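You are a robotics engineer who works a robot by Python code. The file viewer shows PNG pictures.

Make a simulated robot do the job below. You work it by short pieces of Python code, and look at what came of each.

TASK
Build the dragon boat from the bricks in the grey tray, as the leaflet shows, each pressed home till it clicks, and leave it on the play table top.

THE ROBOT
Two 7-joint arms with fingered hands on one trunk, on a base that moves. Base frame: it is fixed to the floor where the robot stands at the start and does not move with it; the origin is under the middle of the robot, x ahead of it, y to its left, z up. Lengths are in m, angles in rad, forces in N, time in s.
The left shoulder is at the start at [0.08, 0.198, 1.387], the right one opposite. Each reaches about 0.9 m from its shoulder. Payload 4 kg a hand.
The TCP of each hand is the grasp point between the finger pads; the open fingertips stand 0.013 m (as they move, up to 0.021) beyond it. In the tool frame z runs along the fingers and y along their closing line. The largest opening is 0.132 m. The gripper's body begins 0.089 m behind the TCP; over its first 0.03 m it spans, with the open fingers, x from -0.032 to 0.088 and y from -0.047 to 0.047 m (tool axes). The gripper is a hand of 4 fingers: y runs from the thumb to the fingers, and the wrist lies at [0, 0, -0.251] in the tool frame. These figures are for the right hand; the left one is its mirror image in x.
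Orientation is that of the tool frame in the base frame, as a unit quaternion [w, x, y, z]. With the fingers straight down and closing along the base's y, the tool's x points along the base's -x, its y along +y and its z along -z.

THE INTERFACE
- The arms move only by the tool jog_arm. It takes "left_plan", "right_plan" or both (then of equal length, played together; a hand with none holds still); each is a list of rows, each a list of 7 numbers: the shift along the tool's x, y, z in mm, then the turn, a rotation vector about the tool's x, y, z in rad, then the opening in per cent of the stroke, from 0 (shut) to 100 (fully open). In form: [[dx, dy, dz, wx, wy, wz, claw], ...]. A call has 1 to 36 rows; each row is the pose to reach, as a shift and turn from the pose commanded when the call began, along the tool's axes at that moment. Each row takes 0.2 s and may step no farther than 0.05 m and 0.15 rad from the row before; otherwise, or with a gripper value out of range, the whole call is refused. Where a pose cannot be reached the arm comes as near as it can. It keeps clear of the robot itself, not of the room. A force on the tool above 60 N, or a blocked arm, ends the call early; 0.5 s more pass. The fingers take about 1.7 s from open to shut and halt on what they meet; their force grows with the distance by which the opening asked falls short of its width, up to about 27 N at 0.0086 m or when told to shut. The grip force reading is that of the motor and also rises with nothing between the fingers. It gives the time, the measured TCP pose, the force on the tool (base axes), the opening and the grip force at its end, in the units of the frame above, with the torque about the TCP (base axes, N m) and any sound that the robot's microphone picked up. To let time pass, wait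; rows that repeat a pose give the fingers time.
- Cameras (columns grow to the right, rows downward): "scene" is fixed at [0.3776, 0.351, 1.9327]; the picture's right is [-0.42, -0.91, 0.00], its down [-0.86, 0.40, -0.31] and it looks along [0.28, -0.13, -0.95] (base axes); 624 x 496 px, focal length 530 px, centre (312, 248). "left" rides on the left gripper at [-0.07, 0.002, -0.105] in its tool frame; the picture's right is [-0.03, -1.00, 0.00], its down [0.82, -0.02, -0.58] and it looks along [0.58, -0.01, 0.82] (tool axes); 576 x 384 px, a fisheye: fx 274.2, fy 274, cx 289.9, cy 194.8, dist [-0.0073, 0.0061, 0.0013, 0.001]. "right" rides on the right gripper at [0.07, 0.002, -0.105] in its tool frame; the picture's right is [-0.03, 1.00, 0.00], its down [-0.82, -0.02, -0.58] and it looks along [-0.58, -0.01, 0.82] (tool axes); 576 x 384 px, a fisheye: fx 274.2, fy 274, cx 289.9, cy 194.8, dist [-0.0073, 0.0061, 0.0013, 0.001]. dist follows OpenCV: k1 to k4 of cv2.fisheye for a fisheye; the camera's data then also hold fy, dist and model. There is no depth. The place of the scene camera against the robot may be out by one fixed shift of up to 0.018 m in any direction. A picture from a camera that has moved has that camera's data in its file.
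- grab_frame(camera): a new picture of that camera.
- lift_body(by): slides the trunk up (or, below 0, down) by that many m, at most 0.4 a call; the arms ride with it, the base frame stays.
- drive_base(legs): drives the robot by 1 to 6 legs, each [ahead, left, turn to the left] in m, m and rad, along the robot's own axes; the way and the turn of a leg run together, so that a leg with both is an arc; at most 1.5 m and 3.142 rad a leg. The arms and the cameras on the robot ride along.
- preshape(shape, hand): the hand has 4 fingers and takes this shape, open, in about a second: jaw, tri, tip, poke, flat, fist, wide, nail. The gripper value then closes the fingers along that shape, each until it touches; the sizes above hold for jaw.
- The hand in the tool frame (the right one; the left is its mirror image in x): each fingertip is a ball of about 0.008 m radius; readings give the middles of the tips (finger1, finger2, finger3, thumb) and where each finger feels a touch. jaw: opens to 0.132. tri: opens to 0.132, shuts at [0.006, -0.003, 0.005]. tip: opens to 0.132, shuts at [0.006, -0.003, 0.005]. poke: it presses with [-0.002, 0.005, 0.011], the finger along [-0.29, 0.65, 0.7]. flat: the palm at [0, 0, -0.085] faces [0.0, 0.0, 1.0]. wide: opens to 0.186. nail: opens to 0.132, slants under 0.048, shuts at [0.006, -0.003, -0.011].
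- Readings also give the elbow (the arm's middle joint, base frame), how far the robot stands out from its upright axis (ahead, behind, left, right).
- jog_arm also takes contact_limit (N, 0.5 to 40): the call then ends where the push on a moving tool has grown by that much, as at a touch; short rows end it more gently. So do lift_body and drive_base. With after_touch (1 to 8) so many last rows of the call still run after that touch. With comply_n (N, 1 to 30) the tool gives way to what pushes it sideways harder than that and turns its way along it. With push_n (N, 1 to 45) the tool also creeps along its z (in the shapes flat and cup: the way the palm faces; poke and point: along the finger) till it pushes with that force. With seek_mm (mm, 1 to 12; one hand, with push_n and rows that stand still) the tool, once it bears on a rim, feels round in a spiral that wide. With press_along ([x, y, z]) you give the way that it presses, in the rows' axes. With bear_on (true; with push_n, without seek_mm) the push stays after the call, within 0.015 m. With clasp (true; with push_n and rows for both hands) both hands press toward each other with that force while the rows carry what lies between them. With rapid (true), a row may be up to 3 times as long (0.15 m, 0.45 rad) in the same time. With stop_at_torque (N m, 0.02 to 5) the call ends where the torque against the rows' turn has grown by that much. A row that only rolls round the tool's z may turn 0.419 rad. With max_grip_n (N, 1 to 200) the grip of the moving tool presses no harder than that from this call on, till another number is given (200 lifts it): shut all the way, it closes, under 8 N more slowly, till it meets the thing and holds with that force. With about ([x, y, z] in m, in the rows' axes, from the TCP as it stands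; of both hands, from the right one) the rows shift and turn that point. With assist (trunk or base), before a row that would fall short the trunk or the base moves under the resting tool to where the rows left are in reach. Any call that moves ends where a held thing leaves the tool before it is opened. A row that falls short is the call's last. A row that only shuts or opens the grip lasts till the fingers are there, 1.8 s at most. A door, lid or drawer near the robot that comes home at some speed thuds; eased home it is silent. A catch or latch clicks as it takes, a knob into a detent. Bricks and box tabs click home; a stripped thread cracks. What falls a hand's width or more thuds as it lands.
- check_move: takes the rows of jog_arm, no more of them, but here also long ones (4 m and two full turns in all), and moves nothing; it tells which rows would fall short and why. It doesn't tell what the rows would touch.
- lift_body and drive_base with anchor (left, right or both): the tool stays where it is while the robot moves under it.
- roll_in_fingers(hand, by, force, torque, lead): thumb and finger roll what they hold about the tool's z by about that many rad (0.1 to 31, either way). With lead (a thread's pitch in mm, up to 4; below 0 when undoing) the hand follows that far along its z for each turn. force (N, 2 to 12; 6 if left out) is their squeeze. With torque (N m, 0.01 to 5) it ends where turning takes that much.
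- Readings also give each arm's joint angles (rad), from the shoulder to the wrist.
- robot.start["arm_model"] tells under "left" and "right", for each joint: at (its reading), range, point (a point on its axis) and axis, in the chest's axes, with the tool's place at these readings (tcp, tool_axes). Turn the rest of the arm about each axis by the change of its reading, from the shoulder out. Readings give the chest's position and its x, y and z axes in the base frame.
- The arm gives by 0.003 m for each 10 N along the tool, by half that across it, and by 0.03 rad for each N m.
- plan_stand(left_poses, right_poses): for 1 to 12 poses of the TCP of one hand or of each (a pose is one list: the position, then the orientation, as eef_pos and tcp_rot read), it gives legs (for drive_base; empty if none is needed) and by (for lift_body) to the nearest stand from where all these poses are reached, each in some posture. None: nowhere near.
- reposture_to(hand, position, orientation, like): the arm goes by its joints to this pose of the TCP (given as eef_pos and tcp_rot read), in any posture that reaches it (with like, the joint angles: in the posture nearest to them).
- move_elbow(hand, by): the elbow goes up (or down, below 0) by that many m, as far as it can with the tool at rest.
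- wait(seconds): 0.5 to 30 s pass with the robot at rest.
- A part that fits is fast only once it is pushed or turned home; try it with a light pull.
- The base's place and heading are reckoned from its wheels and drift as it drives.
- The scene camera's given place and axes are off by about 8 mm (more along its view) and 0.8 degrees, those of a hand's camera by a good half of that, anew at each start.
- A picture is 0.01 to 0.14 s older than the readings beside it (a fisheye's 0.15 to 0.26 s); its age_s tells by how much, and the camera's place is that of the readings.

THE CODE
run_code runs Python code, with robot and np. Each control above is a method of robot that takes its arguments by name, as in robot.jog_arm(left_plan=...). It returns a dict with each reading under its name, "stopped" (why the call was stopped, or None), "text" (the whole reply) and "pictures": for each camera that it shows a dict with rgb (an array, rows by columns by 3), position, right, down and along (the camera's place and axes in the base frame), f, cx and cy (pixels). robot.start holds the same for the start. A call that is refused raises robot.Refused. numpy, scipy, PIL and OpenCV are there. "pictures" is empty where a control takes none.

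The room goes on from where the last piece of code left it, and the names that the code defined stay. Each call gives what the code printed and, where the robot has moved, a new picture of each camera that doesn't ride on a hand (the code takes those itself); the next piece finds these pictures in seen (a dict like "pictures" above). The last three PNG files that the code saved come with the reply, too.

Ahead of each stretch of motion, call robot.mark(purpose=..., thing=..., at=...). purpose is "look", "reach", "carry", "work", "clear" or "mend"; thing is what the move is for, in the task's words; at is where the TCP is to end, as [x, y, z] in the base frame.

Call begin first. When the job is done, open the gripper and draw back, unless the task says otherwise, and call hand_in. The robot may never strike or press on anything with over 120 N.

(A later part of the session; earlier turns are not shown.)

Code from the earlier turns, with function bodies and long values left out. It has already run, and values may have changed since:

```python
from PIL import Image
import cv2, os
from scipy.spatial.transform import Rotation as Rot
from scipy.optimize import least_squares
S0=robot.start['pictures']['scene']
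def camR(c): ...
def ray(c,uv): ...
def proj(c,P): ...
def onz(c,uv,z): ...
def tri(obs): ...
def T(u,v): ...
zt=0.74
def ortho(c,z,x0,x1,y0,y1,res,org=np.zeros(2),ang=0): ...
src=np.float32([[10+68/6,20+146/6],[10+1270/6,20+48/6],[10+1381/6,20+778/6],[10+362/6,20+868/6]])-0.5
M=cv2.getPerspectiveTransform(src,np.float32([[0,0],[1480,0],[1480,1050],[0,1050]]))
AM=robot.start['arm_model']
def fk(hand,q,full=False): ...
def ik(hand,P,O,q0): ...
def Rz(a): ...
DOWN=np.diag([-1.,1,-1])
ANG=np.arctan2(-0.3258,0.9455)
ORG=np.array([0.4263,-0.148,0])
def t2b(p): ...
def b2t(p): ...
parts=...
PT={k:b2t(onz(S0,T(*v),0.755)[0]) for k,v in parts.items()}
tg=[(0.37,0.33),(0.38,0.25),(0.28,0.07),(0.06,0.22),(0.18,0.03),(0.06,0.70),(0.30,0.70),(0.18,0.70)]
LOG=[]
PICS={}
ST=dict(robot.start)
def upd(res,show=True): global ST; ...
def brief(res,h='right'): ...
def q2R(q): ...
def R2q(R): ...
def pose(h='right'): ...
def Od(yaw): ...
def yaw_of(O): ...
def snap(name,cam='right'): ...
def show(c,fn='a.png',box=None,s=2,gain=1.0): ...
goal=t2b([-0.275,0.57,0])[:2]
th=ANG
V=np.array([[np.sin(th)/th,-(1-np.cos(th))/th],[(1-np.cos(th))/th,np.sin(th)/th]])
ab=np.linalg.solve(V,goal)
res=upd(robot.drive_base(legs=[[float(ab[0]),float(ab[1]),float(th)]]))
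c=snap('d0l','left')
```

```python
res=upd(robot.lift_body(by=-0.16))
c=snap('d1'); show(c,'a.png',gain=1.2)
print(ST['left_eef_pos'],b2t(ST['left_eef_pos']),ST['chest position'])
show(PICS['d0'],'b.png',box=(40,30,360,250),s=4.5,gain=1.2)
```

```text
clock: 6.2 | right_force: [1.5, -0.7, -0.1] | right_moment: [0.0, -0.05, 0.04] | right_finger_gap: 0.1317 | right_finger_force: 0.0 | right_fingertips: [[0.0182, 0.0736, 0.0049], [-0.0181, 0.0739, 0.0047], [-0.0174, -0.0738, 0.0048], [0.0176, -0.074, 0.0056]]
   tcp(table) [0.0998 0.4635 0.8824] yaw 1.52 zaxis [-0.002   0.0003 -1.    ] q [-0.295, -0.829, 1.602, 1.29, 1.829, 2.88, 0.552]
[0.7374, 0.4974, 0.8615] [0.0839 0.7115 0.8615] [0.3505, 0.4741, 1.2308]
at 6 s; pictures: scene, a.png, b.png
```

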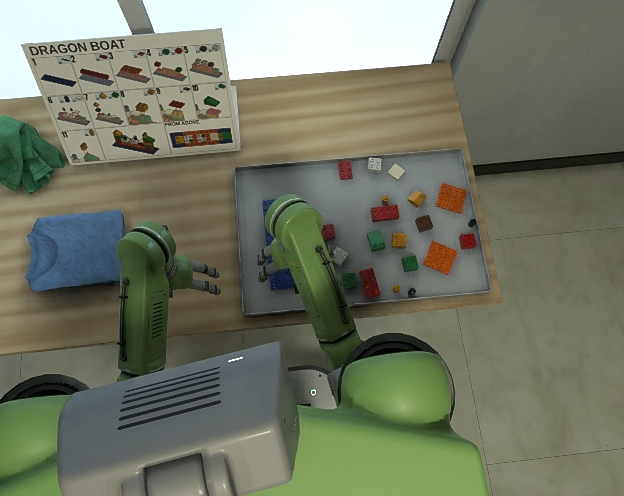

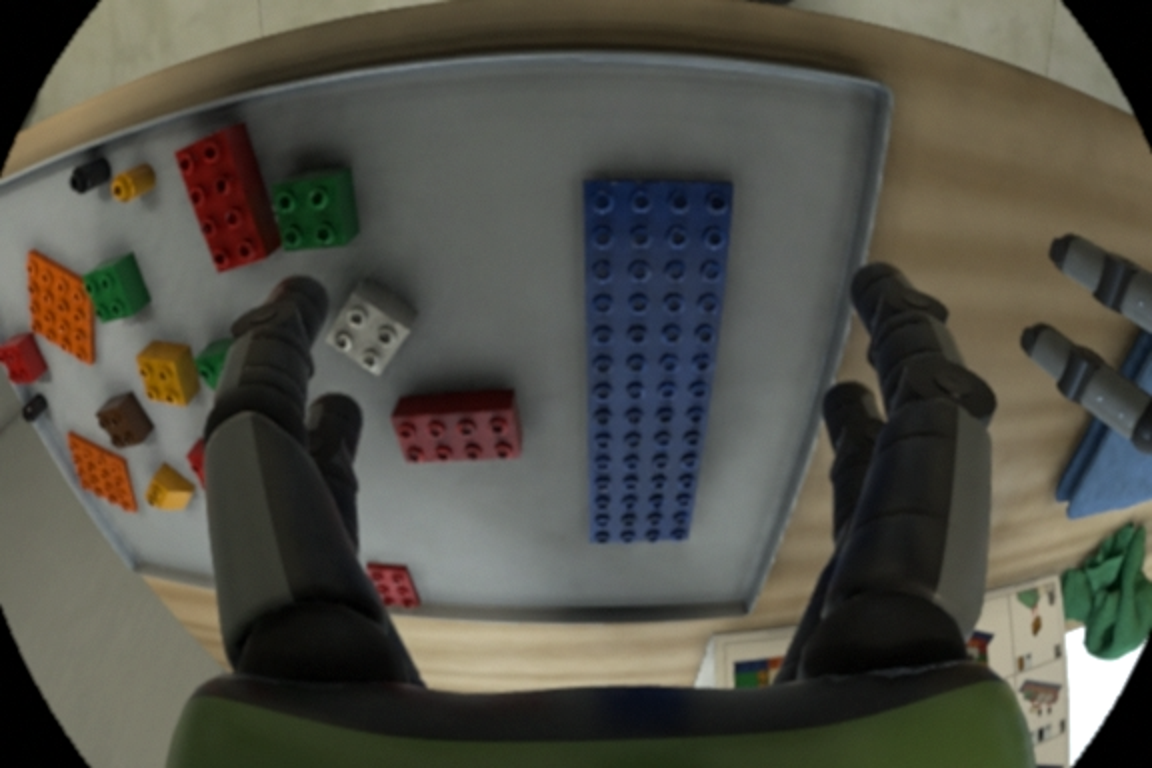

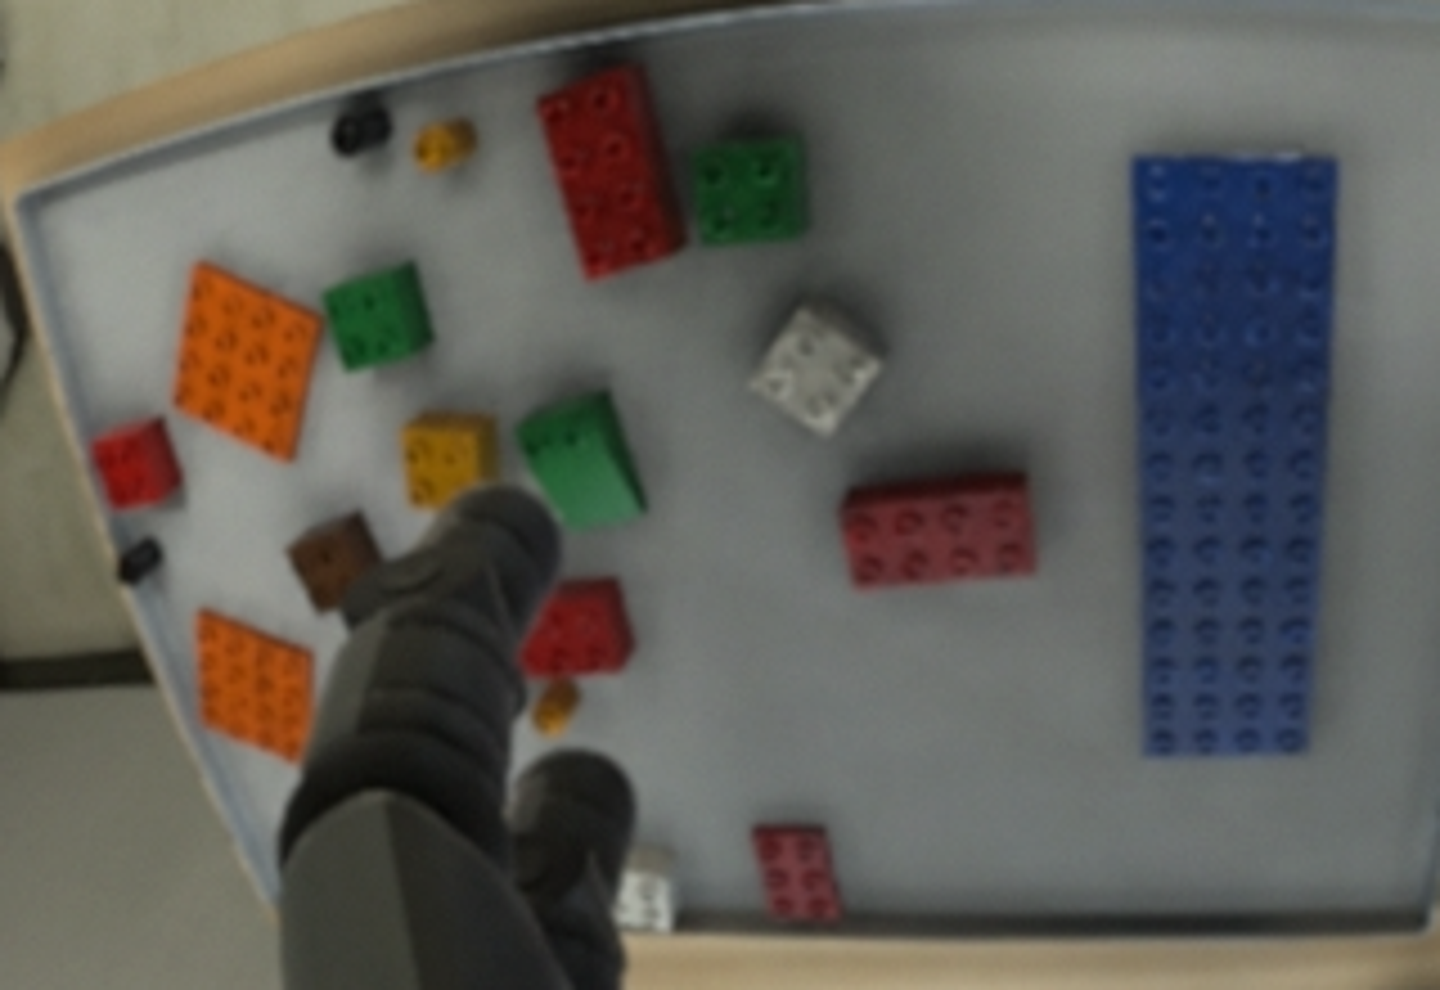

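```python
from scipy.spatial import ConvexHull
from scipy.ndimage import map_coordinates, gaussian_filter1d
PITCH=0.016; HB=0.0192; HP=0.0064; RS=0.0048; HS=0.0034; GAP=0.0002
CAL=np.zeros(6)   # correction in camera frame: rotvec, shift
def cam(c,cal=None):
    # calibrated camera in TABLE frame
    cal=CAL if cal is None else cal
    Rg=Rot.from_matrix(camR(c)).as_matrix(); R=Rz(ANG).T@Rg@Rot.from_rotvec(cal[:3]).as_matrix()
    d=dict(c); d['position']=b2t(c['position']+Rg@cal[3:]); d['right'],d['down'],d['along']=R.T
    return d
class Shape:
    def __init__(s,V,studs=(),rnd=False):
        s.V=np.array(V,float); h=ConvexHull(s.V); eq=[]
        for e in h.equations:
            if not any(np.allclose(e,f,atol=1e-6) for f in eq): eq.append(e)
        s.eq=np.array(eq); on=np.abs(s.V@s.eq[:,:3].T+s.eq[:,3])<1e-7
        s.E=[]
        for i in range(len(s.V)):
            for j in range(i):
                f=np.where(on[i]&on[j])[0]
                if len(f)==2: s.E.append((i,j,f[0],f[1]))
        s.studs=np.array(studs,float).reshape(-1,3); s.rnd=rnd; s.h=s.V[:,2].max()
def box(nx,ny,h,studs=True):
    a=nx*PITCH/2-GAP;b=ny*PITCH/2-GAP
    return Shape([(i*a,j*b,z) for i in(-1,1) for j in(-1,1) for z in(0,h)],[((i-(nx-1)/2)*PITCH,(j-(ny-1)/2)*PITCH,h) for i in range(nx) for j in range(ny)] if studs else [])
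def slope(nx,lip=0.0034):
    a=nx*PITCH/2-GAP;b=PITCH-GAP;x1=-nx*PITCH/2+PITCH
    return Shape([(x,j*b,z) for j in(-1,1) for x,z in[(-a,0),(-a,HB),(x1,HB),(a,lip),(a,0)]],[(x1-PITCH/2,j*PITCH/2,HB) for j in(-1,1)])
def cyl(r0,r1,h,n=20):
    t=np.arange(n)*2*np.pi/n
    return Shape([(r*np.cos(a),r*np.sin(a),z) for r,z in[(r0,0),(r1,h)] for a in t],[(0,0,h)],rnd=True)
def mkshapes():
    return {'blue':box(14,4,HP),'24':box(4,2,HB),'22':box(2,2,HB),'44':box(4,4,HP),'23':box(3,2,HP),'tile':box(2,2,HP,False),'s2':slope(2),'s3':slope(3),'rnd':cyl(0.0078,0.0078,HB),'cone':cyl(0.0078,0.0052,HB)}
SH=mkshapes()
KIND={'blue':'blue','redA':'24','redB':'24','redC':'24','or1':'44','or2':'44','red22':'22','greenA':'22','greenB':'22','whiteA':'22','whiteB':'22','brown':'22','blackA':'rnd','blackB':'rnd','tile':'tile','yslope':'s2','gold':'22','red23':'23','gslope':'s3','coneA':'cone','coneB':'cone'}
def TT(p):
    p=list(p)+[0]*(6-len(p)); M=np.eye(4); M[:3,:3]=Rot.from_rotvec([p[4],p[5],0]).as_matrix()@Rz(p[3]); M[:3,3]=p[:3]; return M
def ap(M,P): return np.asarray(P)@M[:3,:3].T+M[:3,3]
def occluded(C,P,items):
    # items: (shape,M); is the segment C->P blocked
    occ=np.zeros(len(P),bool)
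    for sh,M in items:
        Mi=np.linalg.inv(M); c=ap(Mi,C); p=ap(Mi,P); d=p-c
        den=d@sh.eq[:,:3].T; num=-(sh.eq[:,:3]@c+sh.eq[:,3]+0.00025)
        with np.errstate(divide='ignore',invalid='ignore'): t=num/den
        t0=np.where(den<0,t,-np.inf).max(1); t1=np.where(den>0,t,np.inf).min(1)
        occ|=(t0<t1)&(t0<1)&(t1>0)
        if len(sh.studs):
            for z in (0.3*HS,HS):
                tt=(sh.h+z-c[2])/d[:,2]; q=c[:2]+d[:,:2]*tt[:,None]
                dd=np.linalg.norm(q[:,None]-sh.studs[None,:,:2],axis=2).min(1)
                occ|=(dd<RS+0.0003)&(tt<0.995)&(tt>0)
    return occ
def samples(sh,M,C,step=0.002,studs=False):
    c=ap(np.linalg.inv(M),C); vis=sh.eq[:,:3]@c+sh.eq[:,3]>0
    P=[];D=[];K=[]
    for i,j,f,g in sh.E:
        if not(vis[f] or vis[g]): continue
        sil=vis[f]!=vis[g]
        if sh.rnd and not sil and sh.eq[f,:3]@sh.eq[g,:3]>0.8: continue
        a,b=sh.V[i],sh.V[j]; L=np.linalg.norm(b-a); d=(b-a)/L
        ts=np.array([L/2]) if L<0.004 else np.linspace(0.0015,L-0.0015,max(2,int(L/step)))
        for t in ts: P.append(a+d*t);D.append(d);K.append(1 if sil else 0)
    if studs:
        for s in sh.studs:
            for a in np.arange(12)*np.pi/6:
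                P.append(s+[RS*np.cos(a),RS*np.sin(a),HS]);D.append([-np.sin(a),np.cos(a),0]);K.append(2)
    return np.array(P),np.array(D),np.array(K)
def feat(c):
    if 'F' not in c:
        I=cv2.GaussianBlur(c['rgb'].astype(np.float32),(0,0),0.6); c['F']=I
    return c['F']
def find_edges(c,uv,n,rng):
    F=feat(c); ts=np.arange(-rng-1.5,rng+1.51,0.25); tg=np.stack([-n[:,1],n[:,0]],1)
    prof=0
    for o in(-1,0,1):
        X=uv[:,None,:]+ts[None,:,None]*n[:,None,:]+o*tg[:,None,:]
        prof=prof+cv2.remap(F,X[...,0].astype(np.float32),X[...,1].astype(np.float32),cv2.INTER_CUBIC)/3
    g=gaussian_filter1d(prof,2.0,axis=1,order=1)*4
    lum=g.mean(2); ch=g-lum[...,None]; mag=np.sqrt(lum**2+3*(ch**2).sum(2)/1.5)
    sc=mag*np.exp(-0.5*(ts/(rng*0.8))**2)
    pk=np.zeros_like(mag,bool); pk[:,1:-1]=(mag[:,1:-1]>=mag[:,:-2])&(mag[:,1:-1]>mag[:,2:]); pk&=np.abs(ts)<=rng
    sc=np.where(pk,sc,0); k=np.clip(sc.argmax(1),1,len(ts)-2); I=np.arange(len(uv))
    a,b,cc=mag[I,k-1],mag[I,k],mag[I,k+1]; dl=np.clip(0.5*(a-cc)/np.minimum(a-2*b+cc,-1e-6),-1,1)
    return ts[k]+dl*0.25,np.where(sc[I,k]>0,b,0)
def measure(c,items,others=(),rng=4,mask=None,cal=None,step=0.002,mincon=3.0):
    # returns list of (item index, local points, target uv, normals, weights)
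    cc=cam(c,cal); C=cc['position']; out=[]; feat(c)
    for k,(sh,M) in enumerate(items):
        P,D,K=samples(sh,M,C,step); W=ap(M,P); ok=~occluded(C,W,list(items)+list(others))
        uv=proj(cc,W); t=proj(cc,ap(M,P+D*0.0005))-uv; t/=np.linalg.norm(t,axis=1)[:,None]+1e-9; n=np.stack([-t[:,1],t[:,0]],1)
        H,Wd=c['rgb'].shape[:2]
        ok&=(uv[:,0]>5)&(uv[:,0]<Wd-6)&(uv[:,1]>4)&(uv[:,1]<H-5)
        if mask is not None: ok&=~mask[np.clip(uv[:,1].round().astype(int),0,H-1),np.clip(uv[:,0].round().astype(int),0,Wd-1)]
        if ok.sum()==0: continue
        P,uv,n,K=P[ok],uv[ok],n[ok],K[ok]
        d,m=find_edges(c,uv,n,rng); w=np.clip(m/12,0,1)*(m>mincon)*np.where(K==1,1,0.6)
        out.append((k,P,uv+n*d[:,None],n,w))
    return out
def resid(cc,Ms,ms):
    return np.concatenate([((proj(cc,ap(Ms[k],P))-q)*n).sum(1)*w for k,P,q,n,w in ms]) if ms else np.zeros(0)
def fit(cs,group,p0,free=(0,1,3),others=(),masks=None,rngs=(8,5,3,2,2),prior=None,verbose=True):
    # group: list of (shape, local M); p0: x,y,z,yaw,rx,ry (table frame)
    if isinstance(cs,dict): cs=[cs]; masks=[masks]
    if masks is None: masks=[None]*len(cs)
    p=np.array(list(p0)+[0]*(6-len(p0)),float); free=list(free); ccs=[cam(c) for c in cs]; pi=p.copy()
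    for rng in rngs:
        M=TT(p); mss=[measure(c,[(s,M@L) for s,L in group],others,rng,mk) for c,mk in zip(cs,masks)]
        def f(x):
            q=p.copy(); q[free]=x; M=TT(q); Ms=[M@L for s,L in group]
            r=np.concatenate([resid(cc,Ms,ms) for cc,ms in zip(ccs,mss)])
            return r if prior is None else np.r_[r,((q-pi)/np.array(prior))[free]*0.3]
        s=least_squares(f,p[free],loss='cauchy',f_scale=max(0.4,rng/4),x_scale=np.array([.001,.001,.001,.02,.02,.02])[free]); p[free]=s.x
    w=np.concatenate([m[4] for ms in mss for m in ms]); r=s.fun[:len(w)][w>0]/w[w>0]
    if verbose: print('fit mm',np.round(p[:3]*1000,2),'deg',np.round(np.degrees(p[3:]),2),'n',len(r),'med|r|',round(float(np.median(np.abs(r))),2))
    return p
def overlay(c,items,fn='a.png',box=None,s=None,gain=1.3,mask=None,others=(),ret=False,size=1100):
    cc=cam(c); C=cc['position']; pts=[]
    for sh,M in items:
        P,D,K=samples(sh,M,C,0.001,True); W=ap(M,P); ok=~occluded(C,W,list(items)+list(others)); pts.append(np.c_[proj(cc,W)[ok],K[ok]])
    pts=np.vstack(pts); H,Wd=c['rgb'].shape[:2]
    if box is None: box=(int(max(0,pts[:,0].min()-25)),int(max(0,pts[:,1].min()-25)),int(min(Wd,pts[:,0].max()+25)),int(min(H,pts[:,1].max()+25)))
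    if s is None: s=min(10,size/max(box[2]-box[0],box[3]-box[1]))
    im=np.clip(c['rgb'].astype(float)*gain,0,255)
    if mask is not None: im[mask]=im[mask]*0.7+np.array([60,0,60])
    im=cv2.resize(im.astype(np.uint8)[box[1]:box[3],box[0]:box[2]],None,fx=s,fy=s,interpolation=cv2.INTER_CUBIC)
    for u,v,k in pts: cv2.circle(im,(int(round((u-box[0]+0.5)*s-0.5)),int(round((v-box[1]+0.5)*s-0.5))),1,(0,255,255) if k<2 else (255,255,0),-1)
    if ret: return im
    Image.fromarray(im).save(fn)
I4=np.eye(4)
c0,c1=cam(PICS['d0']),cam(PICS['d1'])
for a,b in [((584,130),(584,181)),((675,130),(733,182)),((661,395),(688,540)),((589,395),(590,543))]:
    print(tri([(c0,np.array(a)/2-0.25),(c1,np.array(b)/2-0.25)]))
for nm in('d0','d1'):
    p=fit(PICS[nm],[(SH['blue'],I4)],[0.195,0.497,0.745,0],free=(0,1,2,3))
    p=fit(PICS[nm],[(SH['blue'],I4)],p,free=(0,1,2,3,4,5))
overlay(PICS['d1'],[(SH['blue'],TT(p))])
```

```text
(array([0.0846, 0.4663, 0.7561]), [array([-0.4,  0. ]), array([ 0.7, -0. ])])
(array([0.0829, 0.5308, 0.7549]), [array([ 0., -0.]), array([-0.,  0.])])
(array([0.3031, 0.5333, 0.7668]), [array([-0.,  0.]), array([ 0., -0.])])
(array([0.3017, 0.4708, 0.7689]), [array([-0.3,  0. ]), array([ 0.4, -0. ])])
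fit mm [195.49 499.92 754.99] deg [1.24 0.   0.  ] n 321 med|r| 0.12
fit mm [195.6  499.96 754.31] deg [ 1.22 -0.3  -0.4 ] n 435 med|r| 0.11
fit mm [194.9  499.37 757.32] deg [1.24 0.   0.  ] n 303 med|r| 0.15
fit mm [194.87 499.35 757.4 ] deg [ 1.24 -0.29  0.05] n 416 med|r| 0.14
at 6 s; pictures: a.png
```

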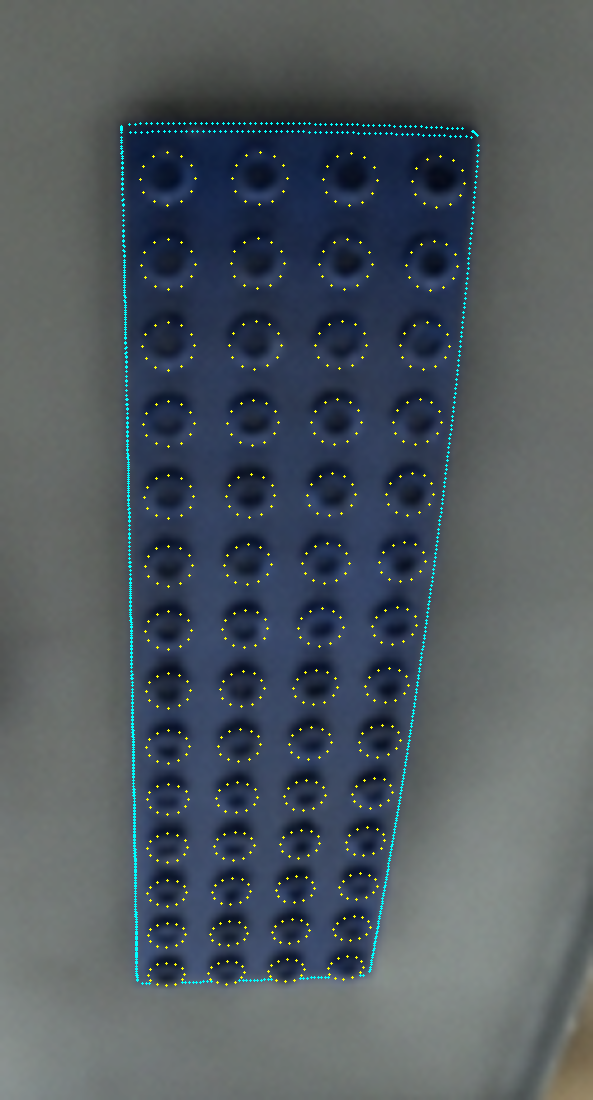

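```python
from scipy.spatial.transform import Slerp
from scipy.ndimage import uniform_filter1d
GRIP={'left':100.,'right':100.}
def pct(gap): return float(np.clip(gap/0.132*100,0,100))
def tpose(h='right'):
    P,O=pose(h); return b2t(P),Rz(ANG).T@O
def Ot(yaw): return Rz(yaw)@DOWN
def mkpath(wps,h='right',v=0.04,w=0.135,n=None,blend=0.25,start=None):
    # wps: (P table, O table or None, grip % or None)
    P0,O0=tpose(h) if start is None else start
    Ps=[P0];Os=[O0];Gs=[GRIP[h]]
    for P,O,g in wps:
        Ps.append(np.array(P,float)); Os.append(Os[-1] if O is None else O); Gs.append(Gs[-1] if g is None else g)
    L=[max(np.linalg.norm(Ps[i+1]-Ps[i])/v,Rot.from_matrix(Os[i].T@Os[i+1]).magnitude()/w,1e-3) for i in range(len(Ps)-1)]
    s=np.r_[0,np.cumsum(L)]; tot=s[-1]
    k=int(min(1.5,max(0.3,tot*blend))/0.02)|1
    ss=np.arange(-k*0.01,tot+k*0.01+0.02,0.02); sc=np.clip(ss,0,tot)
    RV=[np.zeros(3)]
    for O in Os[1:]:
        rv=Rot.from_matrix(O0.T@O).as_rotvec(); a=np.linalg.norm(rv)
        if a>1e-6:
            alt=rv*(1-2*np.pi/a)
            if np.linalg.norm(alt-RV[-1])<np.linalg.norm(rv-RV[-1]): rv=alt
        RV.append(rv)
    X=np.c_[np.array(Ps),np.array(RV),np.array(Gs)]
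    D=np.stack([np.interp(sc,s,X[:,j]) for j in range(7)],1); D=uniform_filter1d(D,k,axis=0,mode='nearest')
    if n is None: n=int(np.ceil(ss[-1]-ss[0]))
    idx=np.linspace(0,len(D)-1,n+1)[1:]
    R=np.stack([np.interp(idx,np.arange(len(D)),D[:,j]) for j in range(7)],1); R[-1]=X[-1]
    return [[*((O0.T@(r[:3]-P0))*1000),*r[3:6],float(np.clip(r[6],0,100))] for r in R]
def jog(rows,h='right',show=True,other=None,**kw):
    rows=[[float(x) for x in r] for r in rows]; a={h+'_plan':rows}
    if other is not None: a[('left' if h=='right' else 'right')+'_plan']=[[float(x) for x in r] for r in other]
    res=robot.jog_arm(**a,**kw); GRIP[h]=rows[-1][6]; LOG.append(res['text']); upd(res,show)
    if res['stopped']: print('STOPPED:',res['stopped'])
    return res
def mark(purpose,thing,at): robot.mark(purpose=purpose,thing=thing,at=[float(x) for x in t2b(at)])
pb=p.copy()
lw=[([0.03,0.96,0.865],Ot(np.radians(50)),None)]
rl=mkpath(lw,'left'); rr=mkpath([([0.195,0.4995,0.81],Ot(pb[3]),pct(0.088))],n=len(rl))
print(len(rl),robot.check_move(left_plan=rl,right_plan=rr)['text'])
mark('reach','blue base plate',[0.195,0.4995,0.81])
res=jog(rr,other=rl)
print(b2t(ST['left_eef_pos']),ST['left_joint angles'])
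c=snap('b0'); show(c,'a.png',gain=1.2)
```

```text
8 left hand would fall short: row 4, 5, 6, 7, 8 (row 4: the arm would meet the robot's body; short by 0.039 m and 0.14 rad; the last pose is in reach with the trunk moved by 0.05 m; with assist the robot looks for a place from which the rows are in reach)
left fingertips at the last pose, as now bent (base frame): [[0.744, 0.822, 0.858], [0.713, 0.804, 0.858], [0.789, 0.677, 0.858], [0.82, 0.695, 0.858]]
right fingertips at the last pose, as now bent (base frame): [[0.778, 0.337, 0.806], [0.813, 0.326, 0.806], [0.767, 0.185, 0.806], [0.733, 0.196, 0.806]]
clock: 7.6 | left hand out of reach, approached as far as the arm can: row 4 (row 4: the arm would meet the robot's body; short by 0.04 m and 0.14 rad) | right_force: [0.2, -0.1, -0.6] | right_moment: [0.01, -0.05, 0.01] | right_finger_gap: 0.1116 | right_finger_force: 2.1 | right_fingertips: [[0.0174, 0.0593, 0.007], [-0.018, 0.059, 0.0073], [-0.0178, -0.0584, 0.0065], [0.0183, -0.0615, 0.0062]] | left joints allow a turn about the tool's z of: [0.524, -5.585] | right joints allow a turn about the tool's z of: [2.269, -3.84]
   tcp(table) [0.1493 0.4823 0.8487] yaw 1.52 zaxis [-0.002   0.0003 -1.    ] q [-0.3, -0.532, 1.386, 1.152, 2.007, 2.684, 0.737]
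[0.0661 0.7973 0.8613] [0.103, -0.983, 1.517, 1.492, 1.96, 2.74, -2.566]
at 8 s; pictures: scene, a.png
```

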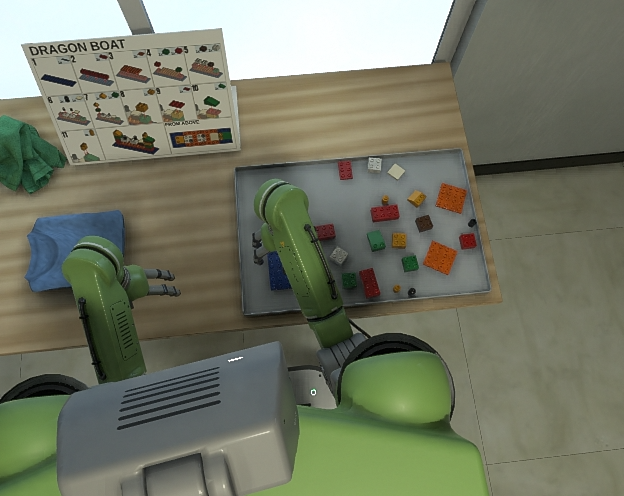

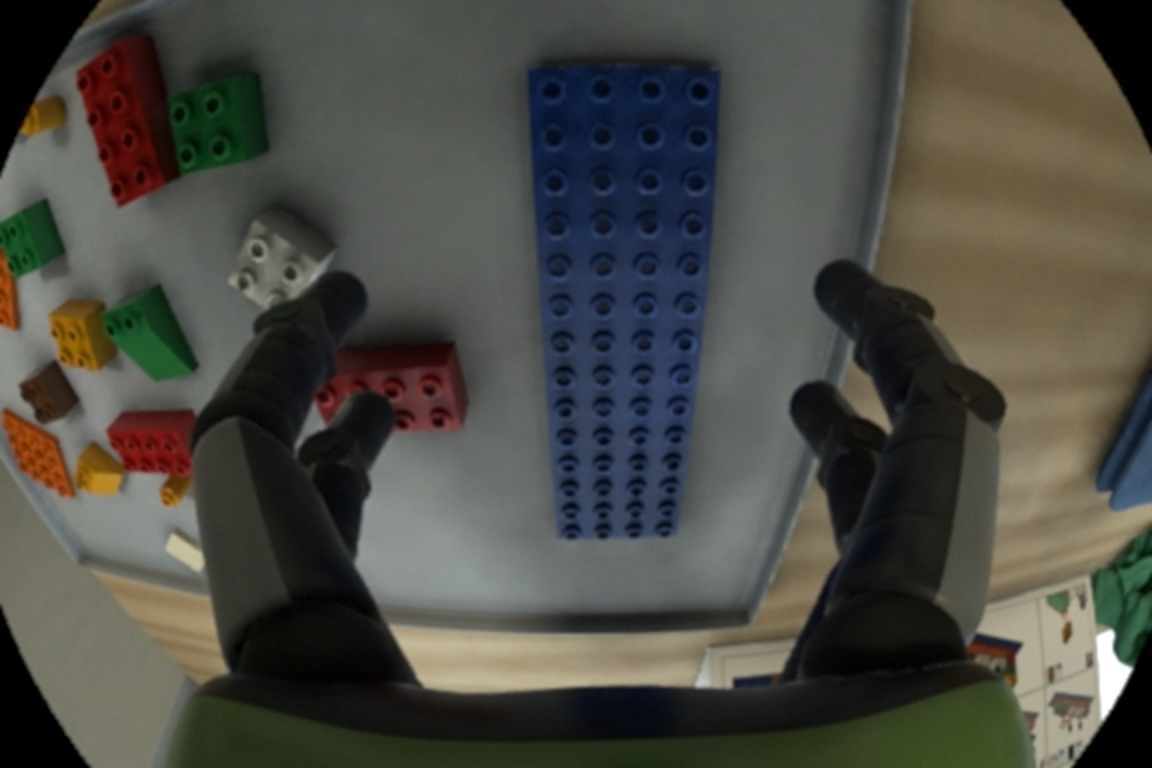

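```python
def okmove(**kw):
    t=robot.check_move(**{k:[[float(x) for x in r] for r in v] for k,v in kw.items()})['text']
    bad='fall short' in t
    if bad: print(t)
    return not bad
GRIP['right']=pct(0.108)
for tgt,yw in [([0.07,1.02,0.862],35),([0.10,1.04,0.862],30),([0.12,1.02,0.862],25)]:
    rl=mkpath([(tgt,Ot(np.radians(yw)),None)],'left')
    if okmove(left_plan=rl): break
else: raise SystemExit
rr=mkpath([([0.195,0.4995,0.81],Ot(pb[3]),pct(0.088))],n=len(rl))
print(tgt,len(rl))
assert okmove(left_plan=rl,right_plan=rr)
res=jog(rr,other=rl)
print(b2t(ST['left_eef_pos']),ST['left_joint angles'])
c=snap('b1'); show(c,'a.png',gain=1.2)
for nm in('b0','b1'):
    p=fit(PICS[nm],[(SH['blue'],I4)],pb[:4],free=(0,1,2,3))
    p=fit(PICS[nm],[(SH['blue'],I4)],p,free=(0,1,2,3,4,5))
```

```text
left hand would fall short: row 1, 2, 3, 4, 5, 6, 7 (row 1: the arm would meet the robot's body; short by 0.013 m and 0.017 rad; another posture of the arm reaches the last pose; with assist the robot looks for a place from which the rows are in reach)
left fingertips at the last pose, as now bent (base frame): [[0.819, 0.869, 0.858], [0.784, 0.859, 0.858], [0.825, 0.717, 0.858], [0.86, 0.726, 0.858]]
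left hand would fall short: row 1, 2, 3, 4, 5, 6, 7, 8 (row 1: the arm would meet the robot's body; short by 0.012 m and 0.017 rad; another posture of the arm reaches the last pose; with assist the robot looks for a place from which the rows are in reach)
left fingertips at the last pose, as now bent (base frame): [[0.861, 0.878, 0.858], [0.825, 0.871, 0.858], [0.854, 0.726, 0.858], [0.889, 0.733, 0.858]]
left hand would fall short: row 1, 2, 3, 4, 5, 6, 7, 8 (row 1: the arm would meet the robot's body; short by 0.011 m and 0.0 rad; another posture of the arm reaches the last pose; with assist the robot looks for a place from which the rows are in reach)
left fingertips at the last pose, as now bent (base frame): [[0.88, 0.852, 0.858], [0.844, 0.848, 0.858], [0.859, 0.701, 0.858], [0.895, 0.705, 0.858]]
Traceback (most recent call last):
  File "code9", line 11, in <module>
    else: raise SystemExit
          ^^^^^^^^^^^^^^^^
SystemExit
at 8 s; pictures: scene
```

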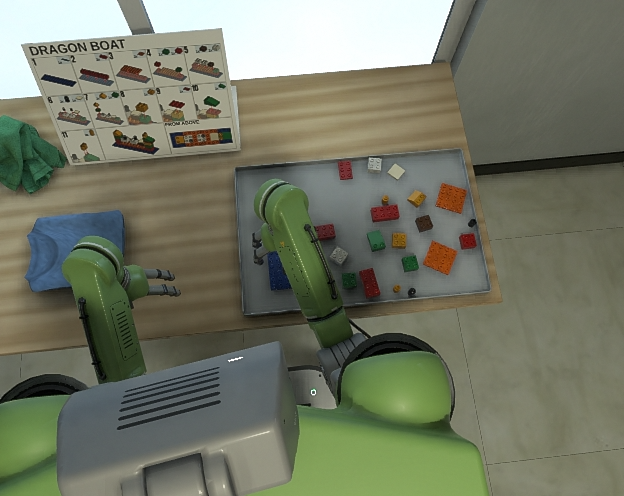

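```python
good=None
for mid,tgt,yw in [([0.12,0.83,0.865],[0.12,1.02,0.87],35),([0.15,0.83,0.865],[0.15,1.02,0.88],35),([0.18,0.83,0.865],[0.17,1.03,0.88],30),([0.2,0.82,0.865],[0.2,1.0,0.88],30)]:
    rl=mkpath([(mid,Ot(np.radians(20)),None),(tgt,Ot(np.radians(yw)),None)],'left')
    if okmove(left_plan=rl): good=tgt;break
print(good,len(rl))
if good:
    rr=mkpath([([0.195,0.4995,0.81],Ot(pb[3]),pct(0.088))],n=len(rl))
    assert okmove(left_plan=rl,right_plan=rr)
    res=jog(rr,other=rl)
    print(b2t(ST['left_eef_pos']),ST['left_joint angles'])
    c=snap('b1'); show(c,'a.png',gain=1.2)
    for nm in('b0','b1'):
        p=fit(PICS[nm],[(SH['blue'],I4)],pb[:4],free=(0,1,2,3))
        p=fit(PICS[nm],[(SH['blue'],I4)],p,free=(0,1,2,3,4,5))
```

```text
left hand would fall short: row 1, 2, 3, 4, 5, 6, 7, 8 (row 1: the arm would meet the robot's body; short by 0.01 m and 0.0 rad; another posture of the arm reaches the last pose; with assist the robot looks for a place from which the rows are in reach)
left fingertips at the last pose, as now bent (base frame): [[0.866, 0.853, 0.866], [0.832, 0.843, 0.866], [0.873, 0.7, 0.866], [0.907, 0.71, 0.866]]
left hand would fall short: row 1, 2, 3, 4, 5, 6, 7, 8, 9 (row 1: the arm would meet the robot's body; short by 0.006 m and 0.0 rad; another posture of the arm reaches the last pose; with assist the robot looks for a place from which the rows are in reach)
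left fingertips at the last pose, as now bent (base frame): [[0.895, 0.843, 0.876], [0.86, 0.833, 0.876], [0.901, 0.691, 0.876], [0.936, 0.701, 0.876]]
[0.17, 1.03, 0.88] 10
clock: 8.9 | left hand out of reach, approached as far as the arm can: row 2 (row 2: the arm would meet the robot's body; short by 0.03 m and 0.0 rad) | right_force: [1.1, 1.1, 0.0] | right_moment: [0.01, -0.02, 0.03] | right_finger_gap: 0.1071 | right_finger_force: 0.0 | right_fingertips: [[0.0181, 0.0606, 0.0045], [-0.0173, 0.0599, 0.0051], [-0.0182, -0.0618, 0.0056], [0.0183, -0.0615, 0.0062]] | left joints allow a turn about the tool's z of: [0.349, -5.585] | right joints allow a turn about the tool's z of: [2.269, -3.84]
   tcp(table) [0.1531 0.484  0.8408] yaw 1.52 zaxis [-0.002   0.0003 -1.    ] q [-0.302, -0.513, 1.374, 1.126, 2.051, 2.632, 0.782]
[0.0826 0.802  0.8627] [0.113, -0.885, 1.499, 1.428, 1.915, 2.789, -2.615]
fit mm [195.68 501.23 759.3 ] deg [1.27 0.   0.  ] n 307 med|r| 0.19
fit mm [195.65 501.25 759.02] deg [ 1.24  0.05 -0.61] n 308 med|r| 0.1
fit mm [194.01 498.81 758.14] deg [1.16 0.   0.  ] n 271 med|r| 0.15
fit mm [193.96 498.81 758.06] deg [ 1.14 -0.57 -0.27] n 271 med|r| 0.1
at 9 s; pictures: scene, a.png
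```

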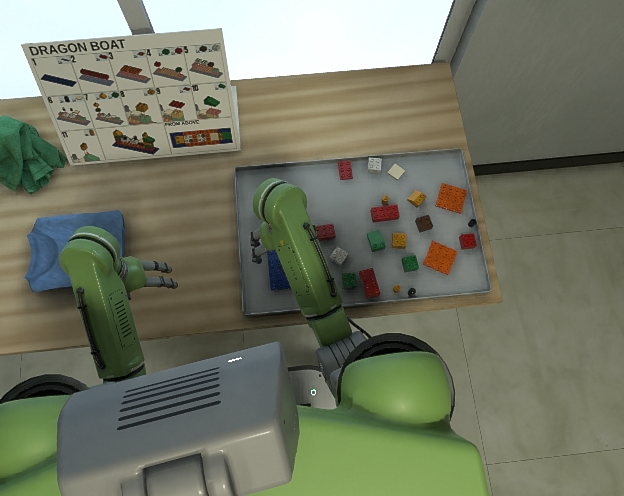

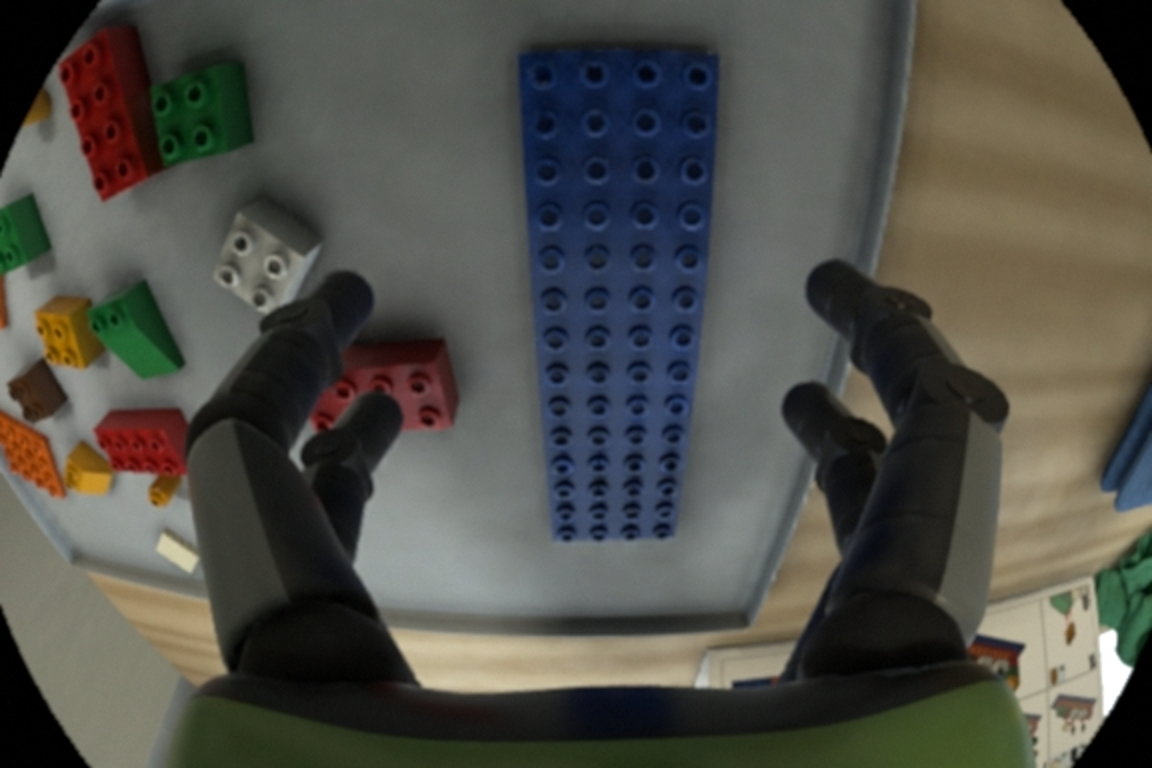

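```python
c=snap('b1b'); p=fit(c,[(SH['blue'],I4)],pb[:4],free=(0,1,2,3)); print(c['position'],PICS['b1']['position'],c['age_s'])
CP=np.array(ST['chest position']); CA=np.array(ST['chest axes']).T
tg=t2b([0.13,1.05,0.87]); Og=Rz(ANG)@Ot(np.radians(35))
q,e=ik('left',CA.T@(tg-CP),CA.T@Og,np.array([0.6,-0.3,1.2,1.0,2.0,2.6,-2.6])); print(q,e,fk('left',q,True)[2][2:4])
robot.mark(purpose='clear',thing='left hand away from the building spot',at=[float(x) for x in tg])
res=upd(robot.reposture_to(hand='left',position=[float(x) for x in tg],orientation=[float(x) for x in R2q(Og)],like=[float(x) for x in q]))
print(b2t(ST['left_eef_pos']),ST['left_joint angles'])
GRIP['right']=pct(0.107)
mark('reach','blue base plate',[0.195,0.4995,0.81])
res=jog(mkpath([([0.1945,0.499,0.805],Ot(pb[3]),pct(0.088))]))
c=snap('b2'); show(c,'a.png',gain=1.2)
p=fit(c,[(SH['blue'],I4)],pb[:4],free=(0,1,2,3))
p=fit(c,[(SH['blue'],I4)],p,free=(0,1,2,3,4,5))
c=snap('b2b'); p=fit(c,[(SH['blue'],I4)],pb[:4],free=(0,1,2,3))
```

```text
fit mm [194.03 498.81 758.07] deg [1.15 0.   0.  ] n 271 med|r| 0.13
[0.6634 0.2829 0.9459] [0.6634 0.2829 0.9459] 0.223
[ 0.6893 -0.1354  1.2832  0.8474  2.0334  2.6525 -2.7813] 1.4628074383367451e-05 [[ 0.0614  0.183  -0.1662]
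 [ 0.191   0.2898 -0.2022]]
clock: 10.3 | right_force: [0.0, -1.2, -0.4] | right_moment: [0.03, 0.01, -0.02] | right_finger_gap: 0.1071 | right_finger_force: 0.1 | right_fingertips: [[0.0181, 0.0606, 0.0045], [-0.0173, 0.0599, 0.0051], [-0.0182, -0.0618, 0.0056], [0.0183, -0.0615, 0.0062]] | stops so far: 1 | stopped (left hand): the arm was blocked (arm near the robot's body); the commanded pose is now the measured one
   tcp(table) [0.1531 0.4838 0.8408] yaw 1.52 zaxis [-0.002   0.0003 -1.    ] q [-0.302, -0.517, 1.386, 1.121, 2.044, 2.641, 0.775]
[0.0657 0.9006 0.8478] [0.12, -0.819, 1.494, 1.255, 1.567, 2.679, -2.527]
clock: 11.9 | right_force: [-0.2, -0.6, 0.0] | right_moment: [-0.02, -0.01, -0.04] | right_finger_gap: 0.0856 | right_finger_force: 0.0 | right_fingertips: [[0.0179, 0.0519, 0.0064], [-0.0176, 0.0515, 0.0058], [-0.0173, -0.0525, 0.0069], [0.0181, -0.0509, 0.005]] | right joints allow a turn about the tool's z of: [2.269, -4.014] | stops so far: 1
   tcp(table) [0.1935 0.4989 0.8029] yaw 1.52 zaxis [-0.002   0.0003 -1.    ] q [-0.305, -0.265, 1.124, 1.065, 2.166, 2.489, 0.901]
fit mm [195.14 499.98 757.73] deg [1.17 0.   0.  ] n 212 med|r| 0.12
fit mm [194.44 499.97 757.75] deg [ 1.18 -0.23 -0.3 ] n 211 med|r| 0.09
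fit mm [195.13 499.99 757.72] deg [1.18 0.   0.  ] n 212 med|r| 0.12
at 12 s; pictures: scene, a.png
```

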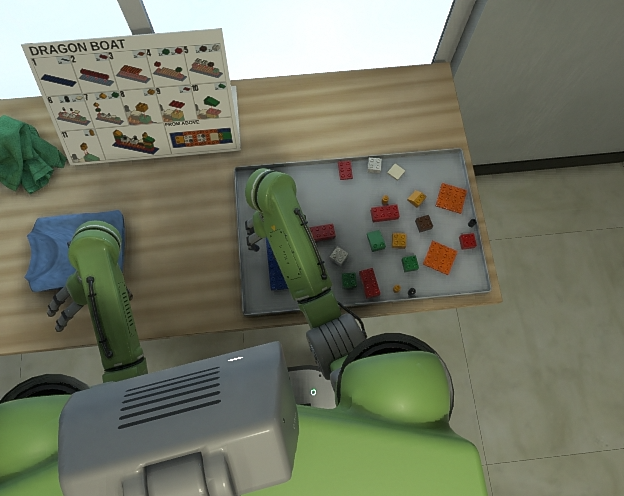

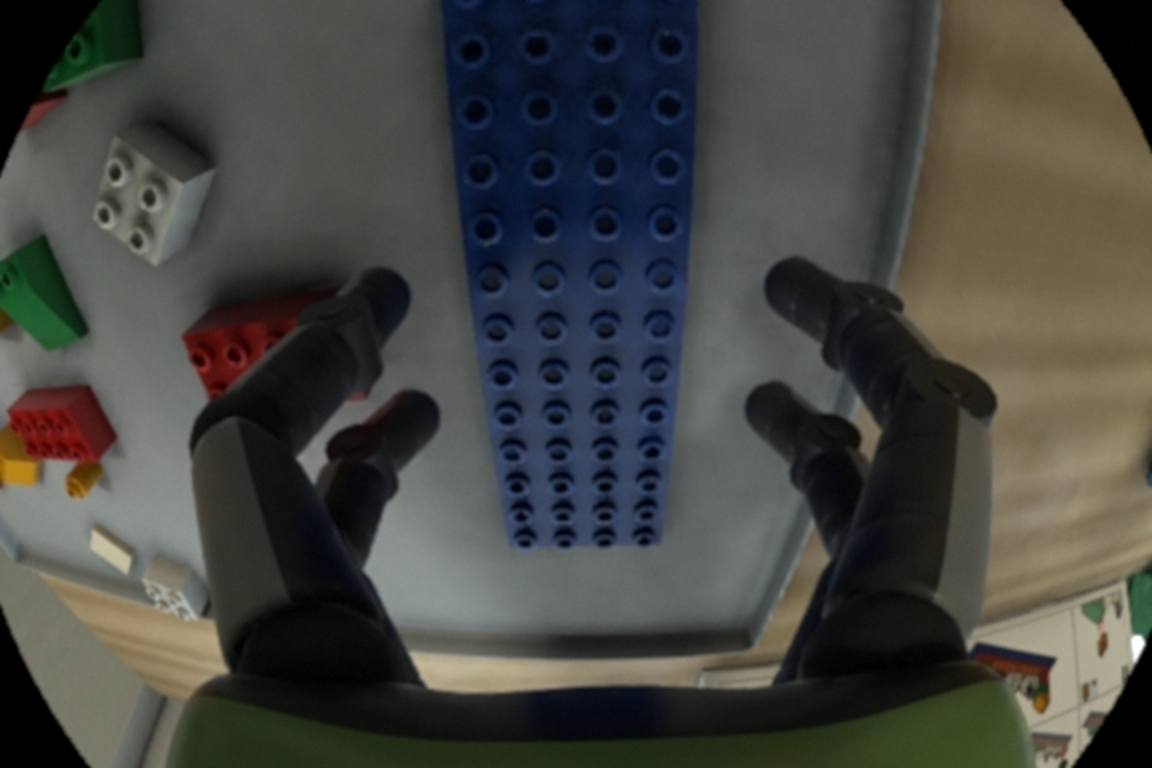

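```python
Pl,Ol=tpose('left'); print(Pl,Ol,ST['left_force'],ST['left_elbow'])
print(fk('left',ST['left_joint angles'],True)[2])
show(snap('l1','left'),'a.png')
for d in ([0.1,0,0],[0.1,0.02,0.02],[0.15,0.03,0.02],[0,0,-0.03],[0,0,0.05],[0.0,0.08,0.02],[0.08,0.08,0.02]):
    rl=mkpath([(Pl+d,None,None)],'left',v=0.025)
    print(d,robot.check_move(left_plan=[[float(x) for x in r] for r in rl])['text'].split('\n')[0])
```

```text
[0.0661 0.9008 0.8474] [[-0.8835 -0.4402 -0.16  ]
 [-0.4671  0.803   0.3702]
 [-0.0345  0.4018 -0.9151]] [-0.4, -0.2, 0.2] [0.4952, 0.6334, 1.0055]
[[ 0.0786  0.1975  0.1003]
 [ 0.0787  0.1975  0.0002]
 [-0.043   0.1827 -0.1146]
 [ 0.0892  0.1987 -0.2231]
 [ 0.1925  0.2112 -0.2222]
 [ 0.3852  0.2344 -0.1487]
 [ 0.3747  0.2607 -0.2127]]
[0.1, 0, 0] every row is in reach
[0.1, 0.02, 0.02] every row is in reach
[0.15, 0.03, 0.02] every row is in reach
[0, 0, -0.03] every row is in reach
[0, 0, 0.05] left hand would fall short: row 2, 3 (row 2: the arm would meet the robot's body; short by 0.01 m and 0.0 rad; the last pose is in reach with the trunk moved by 0.05 m; with assist the robot looks for a place from which the rows are in reach)
[0.0, 0.08, 0.02] left hand would fall short: row 1, 2, 3, 4, 5 (row 1: the arm would meet the robot's body; short by 0.01 m and 0.0 rad; another posture of the arm reaches the last pose; with assist the robot looks for a place from which the rows are in reach)
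[0.08, 0.08, 0.02] every row is in reach
at 12 s; pictures: scene, a.png
```

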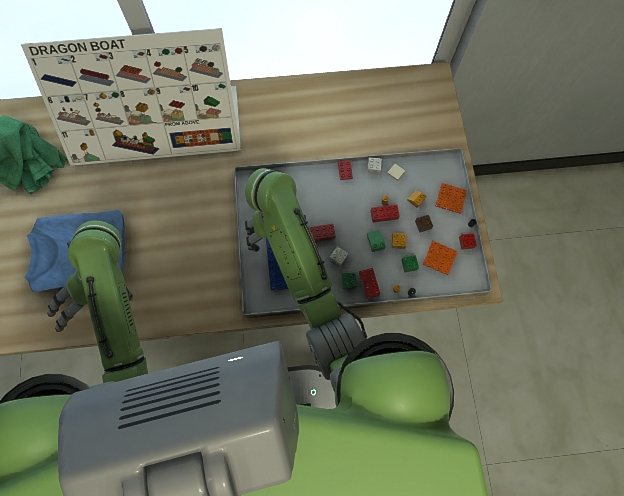

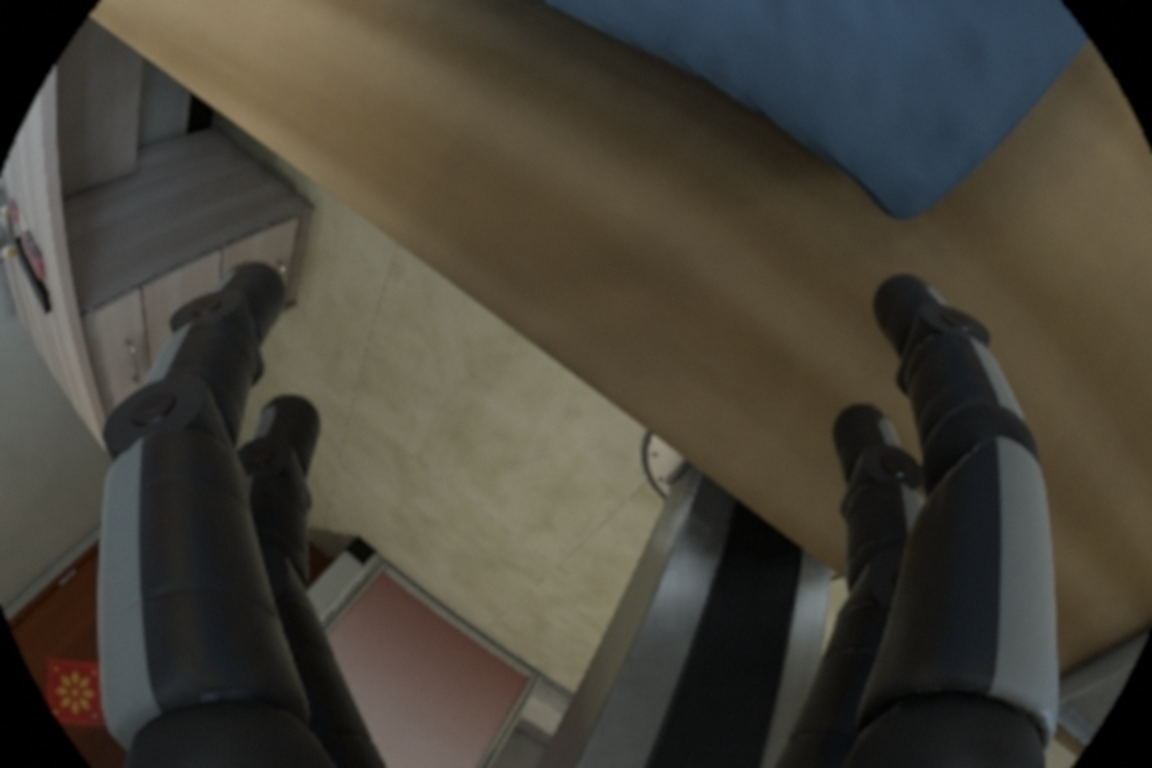

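```python
rl=mkpath([(Pl+[0.11,0,-0.003],None,None),([0.19,1.08,0.865],None,None)],'left',v=0.03)
assert okmove(left_plan=rl)
robot.mark(purpose='clear',thing='left hand away from the building spot',at=[float(x) for x in t2b([0.19,1.08,0.865])])
res=jog(rl,'left')
print(b2t(ST['left_eef_pos']),ST['left_joint angles'])
show(snap('l2','left'),'a.png')
```

```text
clock: 15.3 | right_force: [0.3, -0.3, -0.2] | right_moment: [-0.03, 0.05, 0.0] | right_finger_gap: 0.0861 | right_finger_force: 0.0 | right_fingertips: [[0.0182, 0.0518, 0.0045], [-0.018, 0.0514, 0.0056], [-0.0173, -0.0525, 0.0069], [0.0183, -0.052, 0.0047]] | left joints allow a turn about the tool's z of: [0.698, -6.109] | stops so far: 1
   tcp(table) [0.1937 0.4994 0.8032] yaw 1.52 zaxis [-0.0023 -0.0017 -1.    ] q [-0.305, -0.262, 1.103, 1.08, 2.168, 2.485, 0.902]
[0.1904 1.0802 0.8653] [0.456, 0.073, 1.129, 0.679, 1.871, 2.304, -2.52]
at 15 s; pictures: scene, a.png
```

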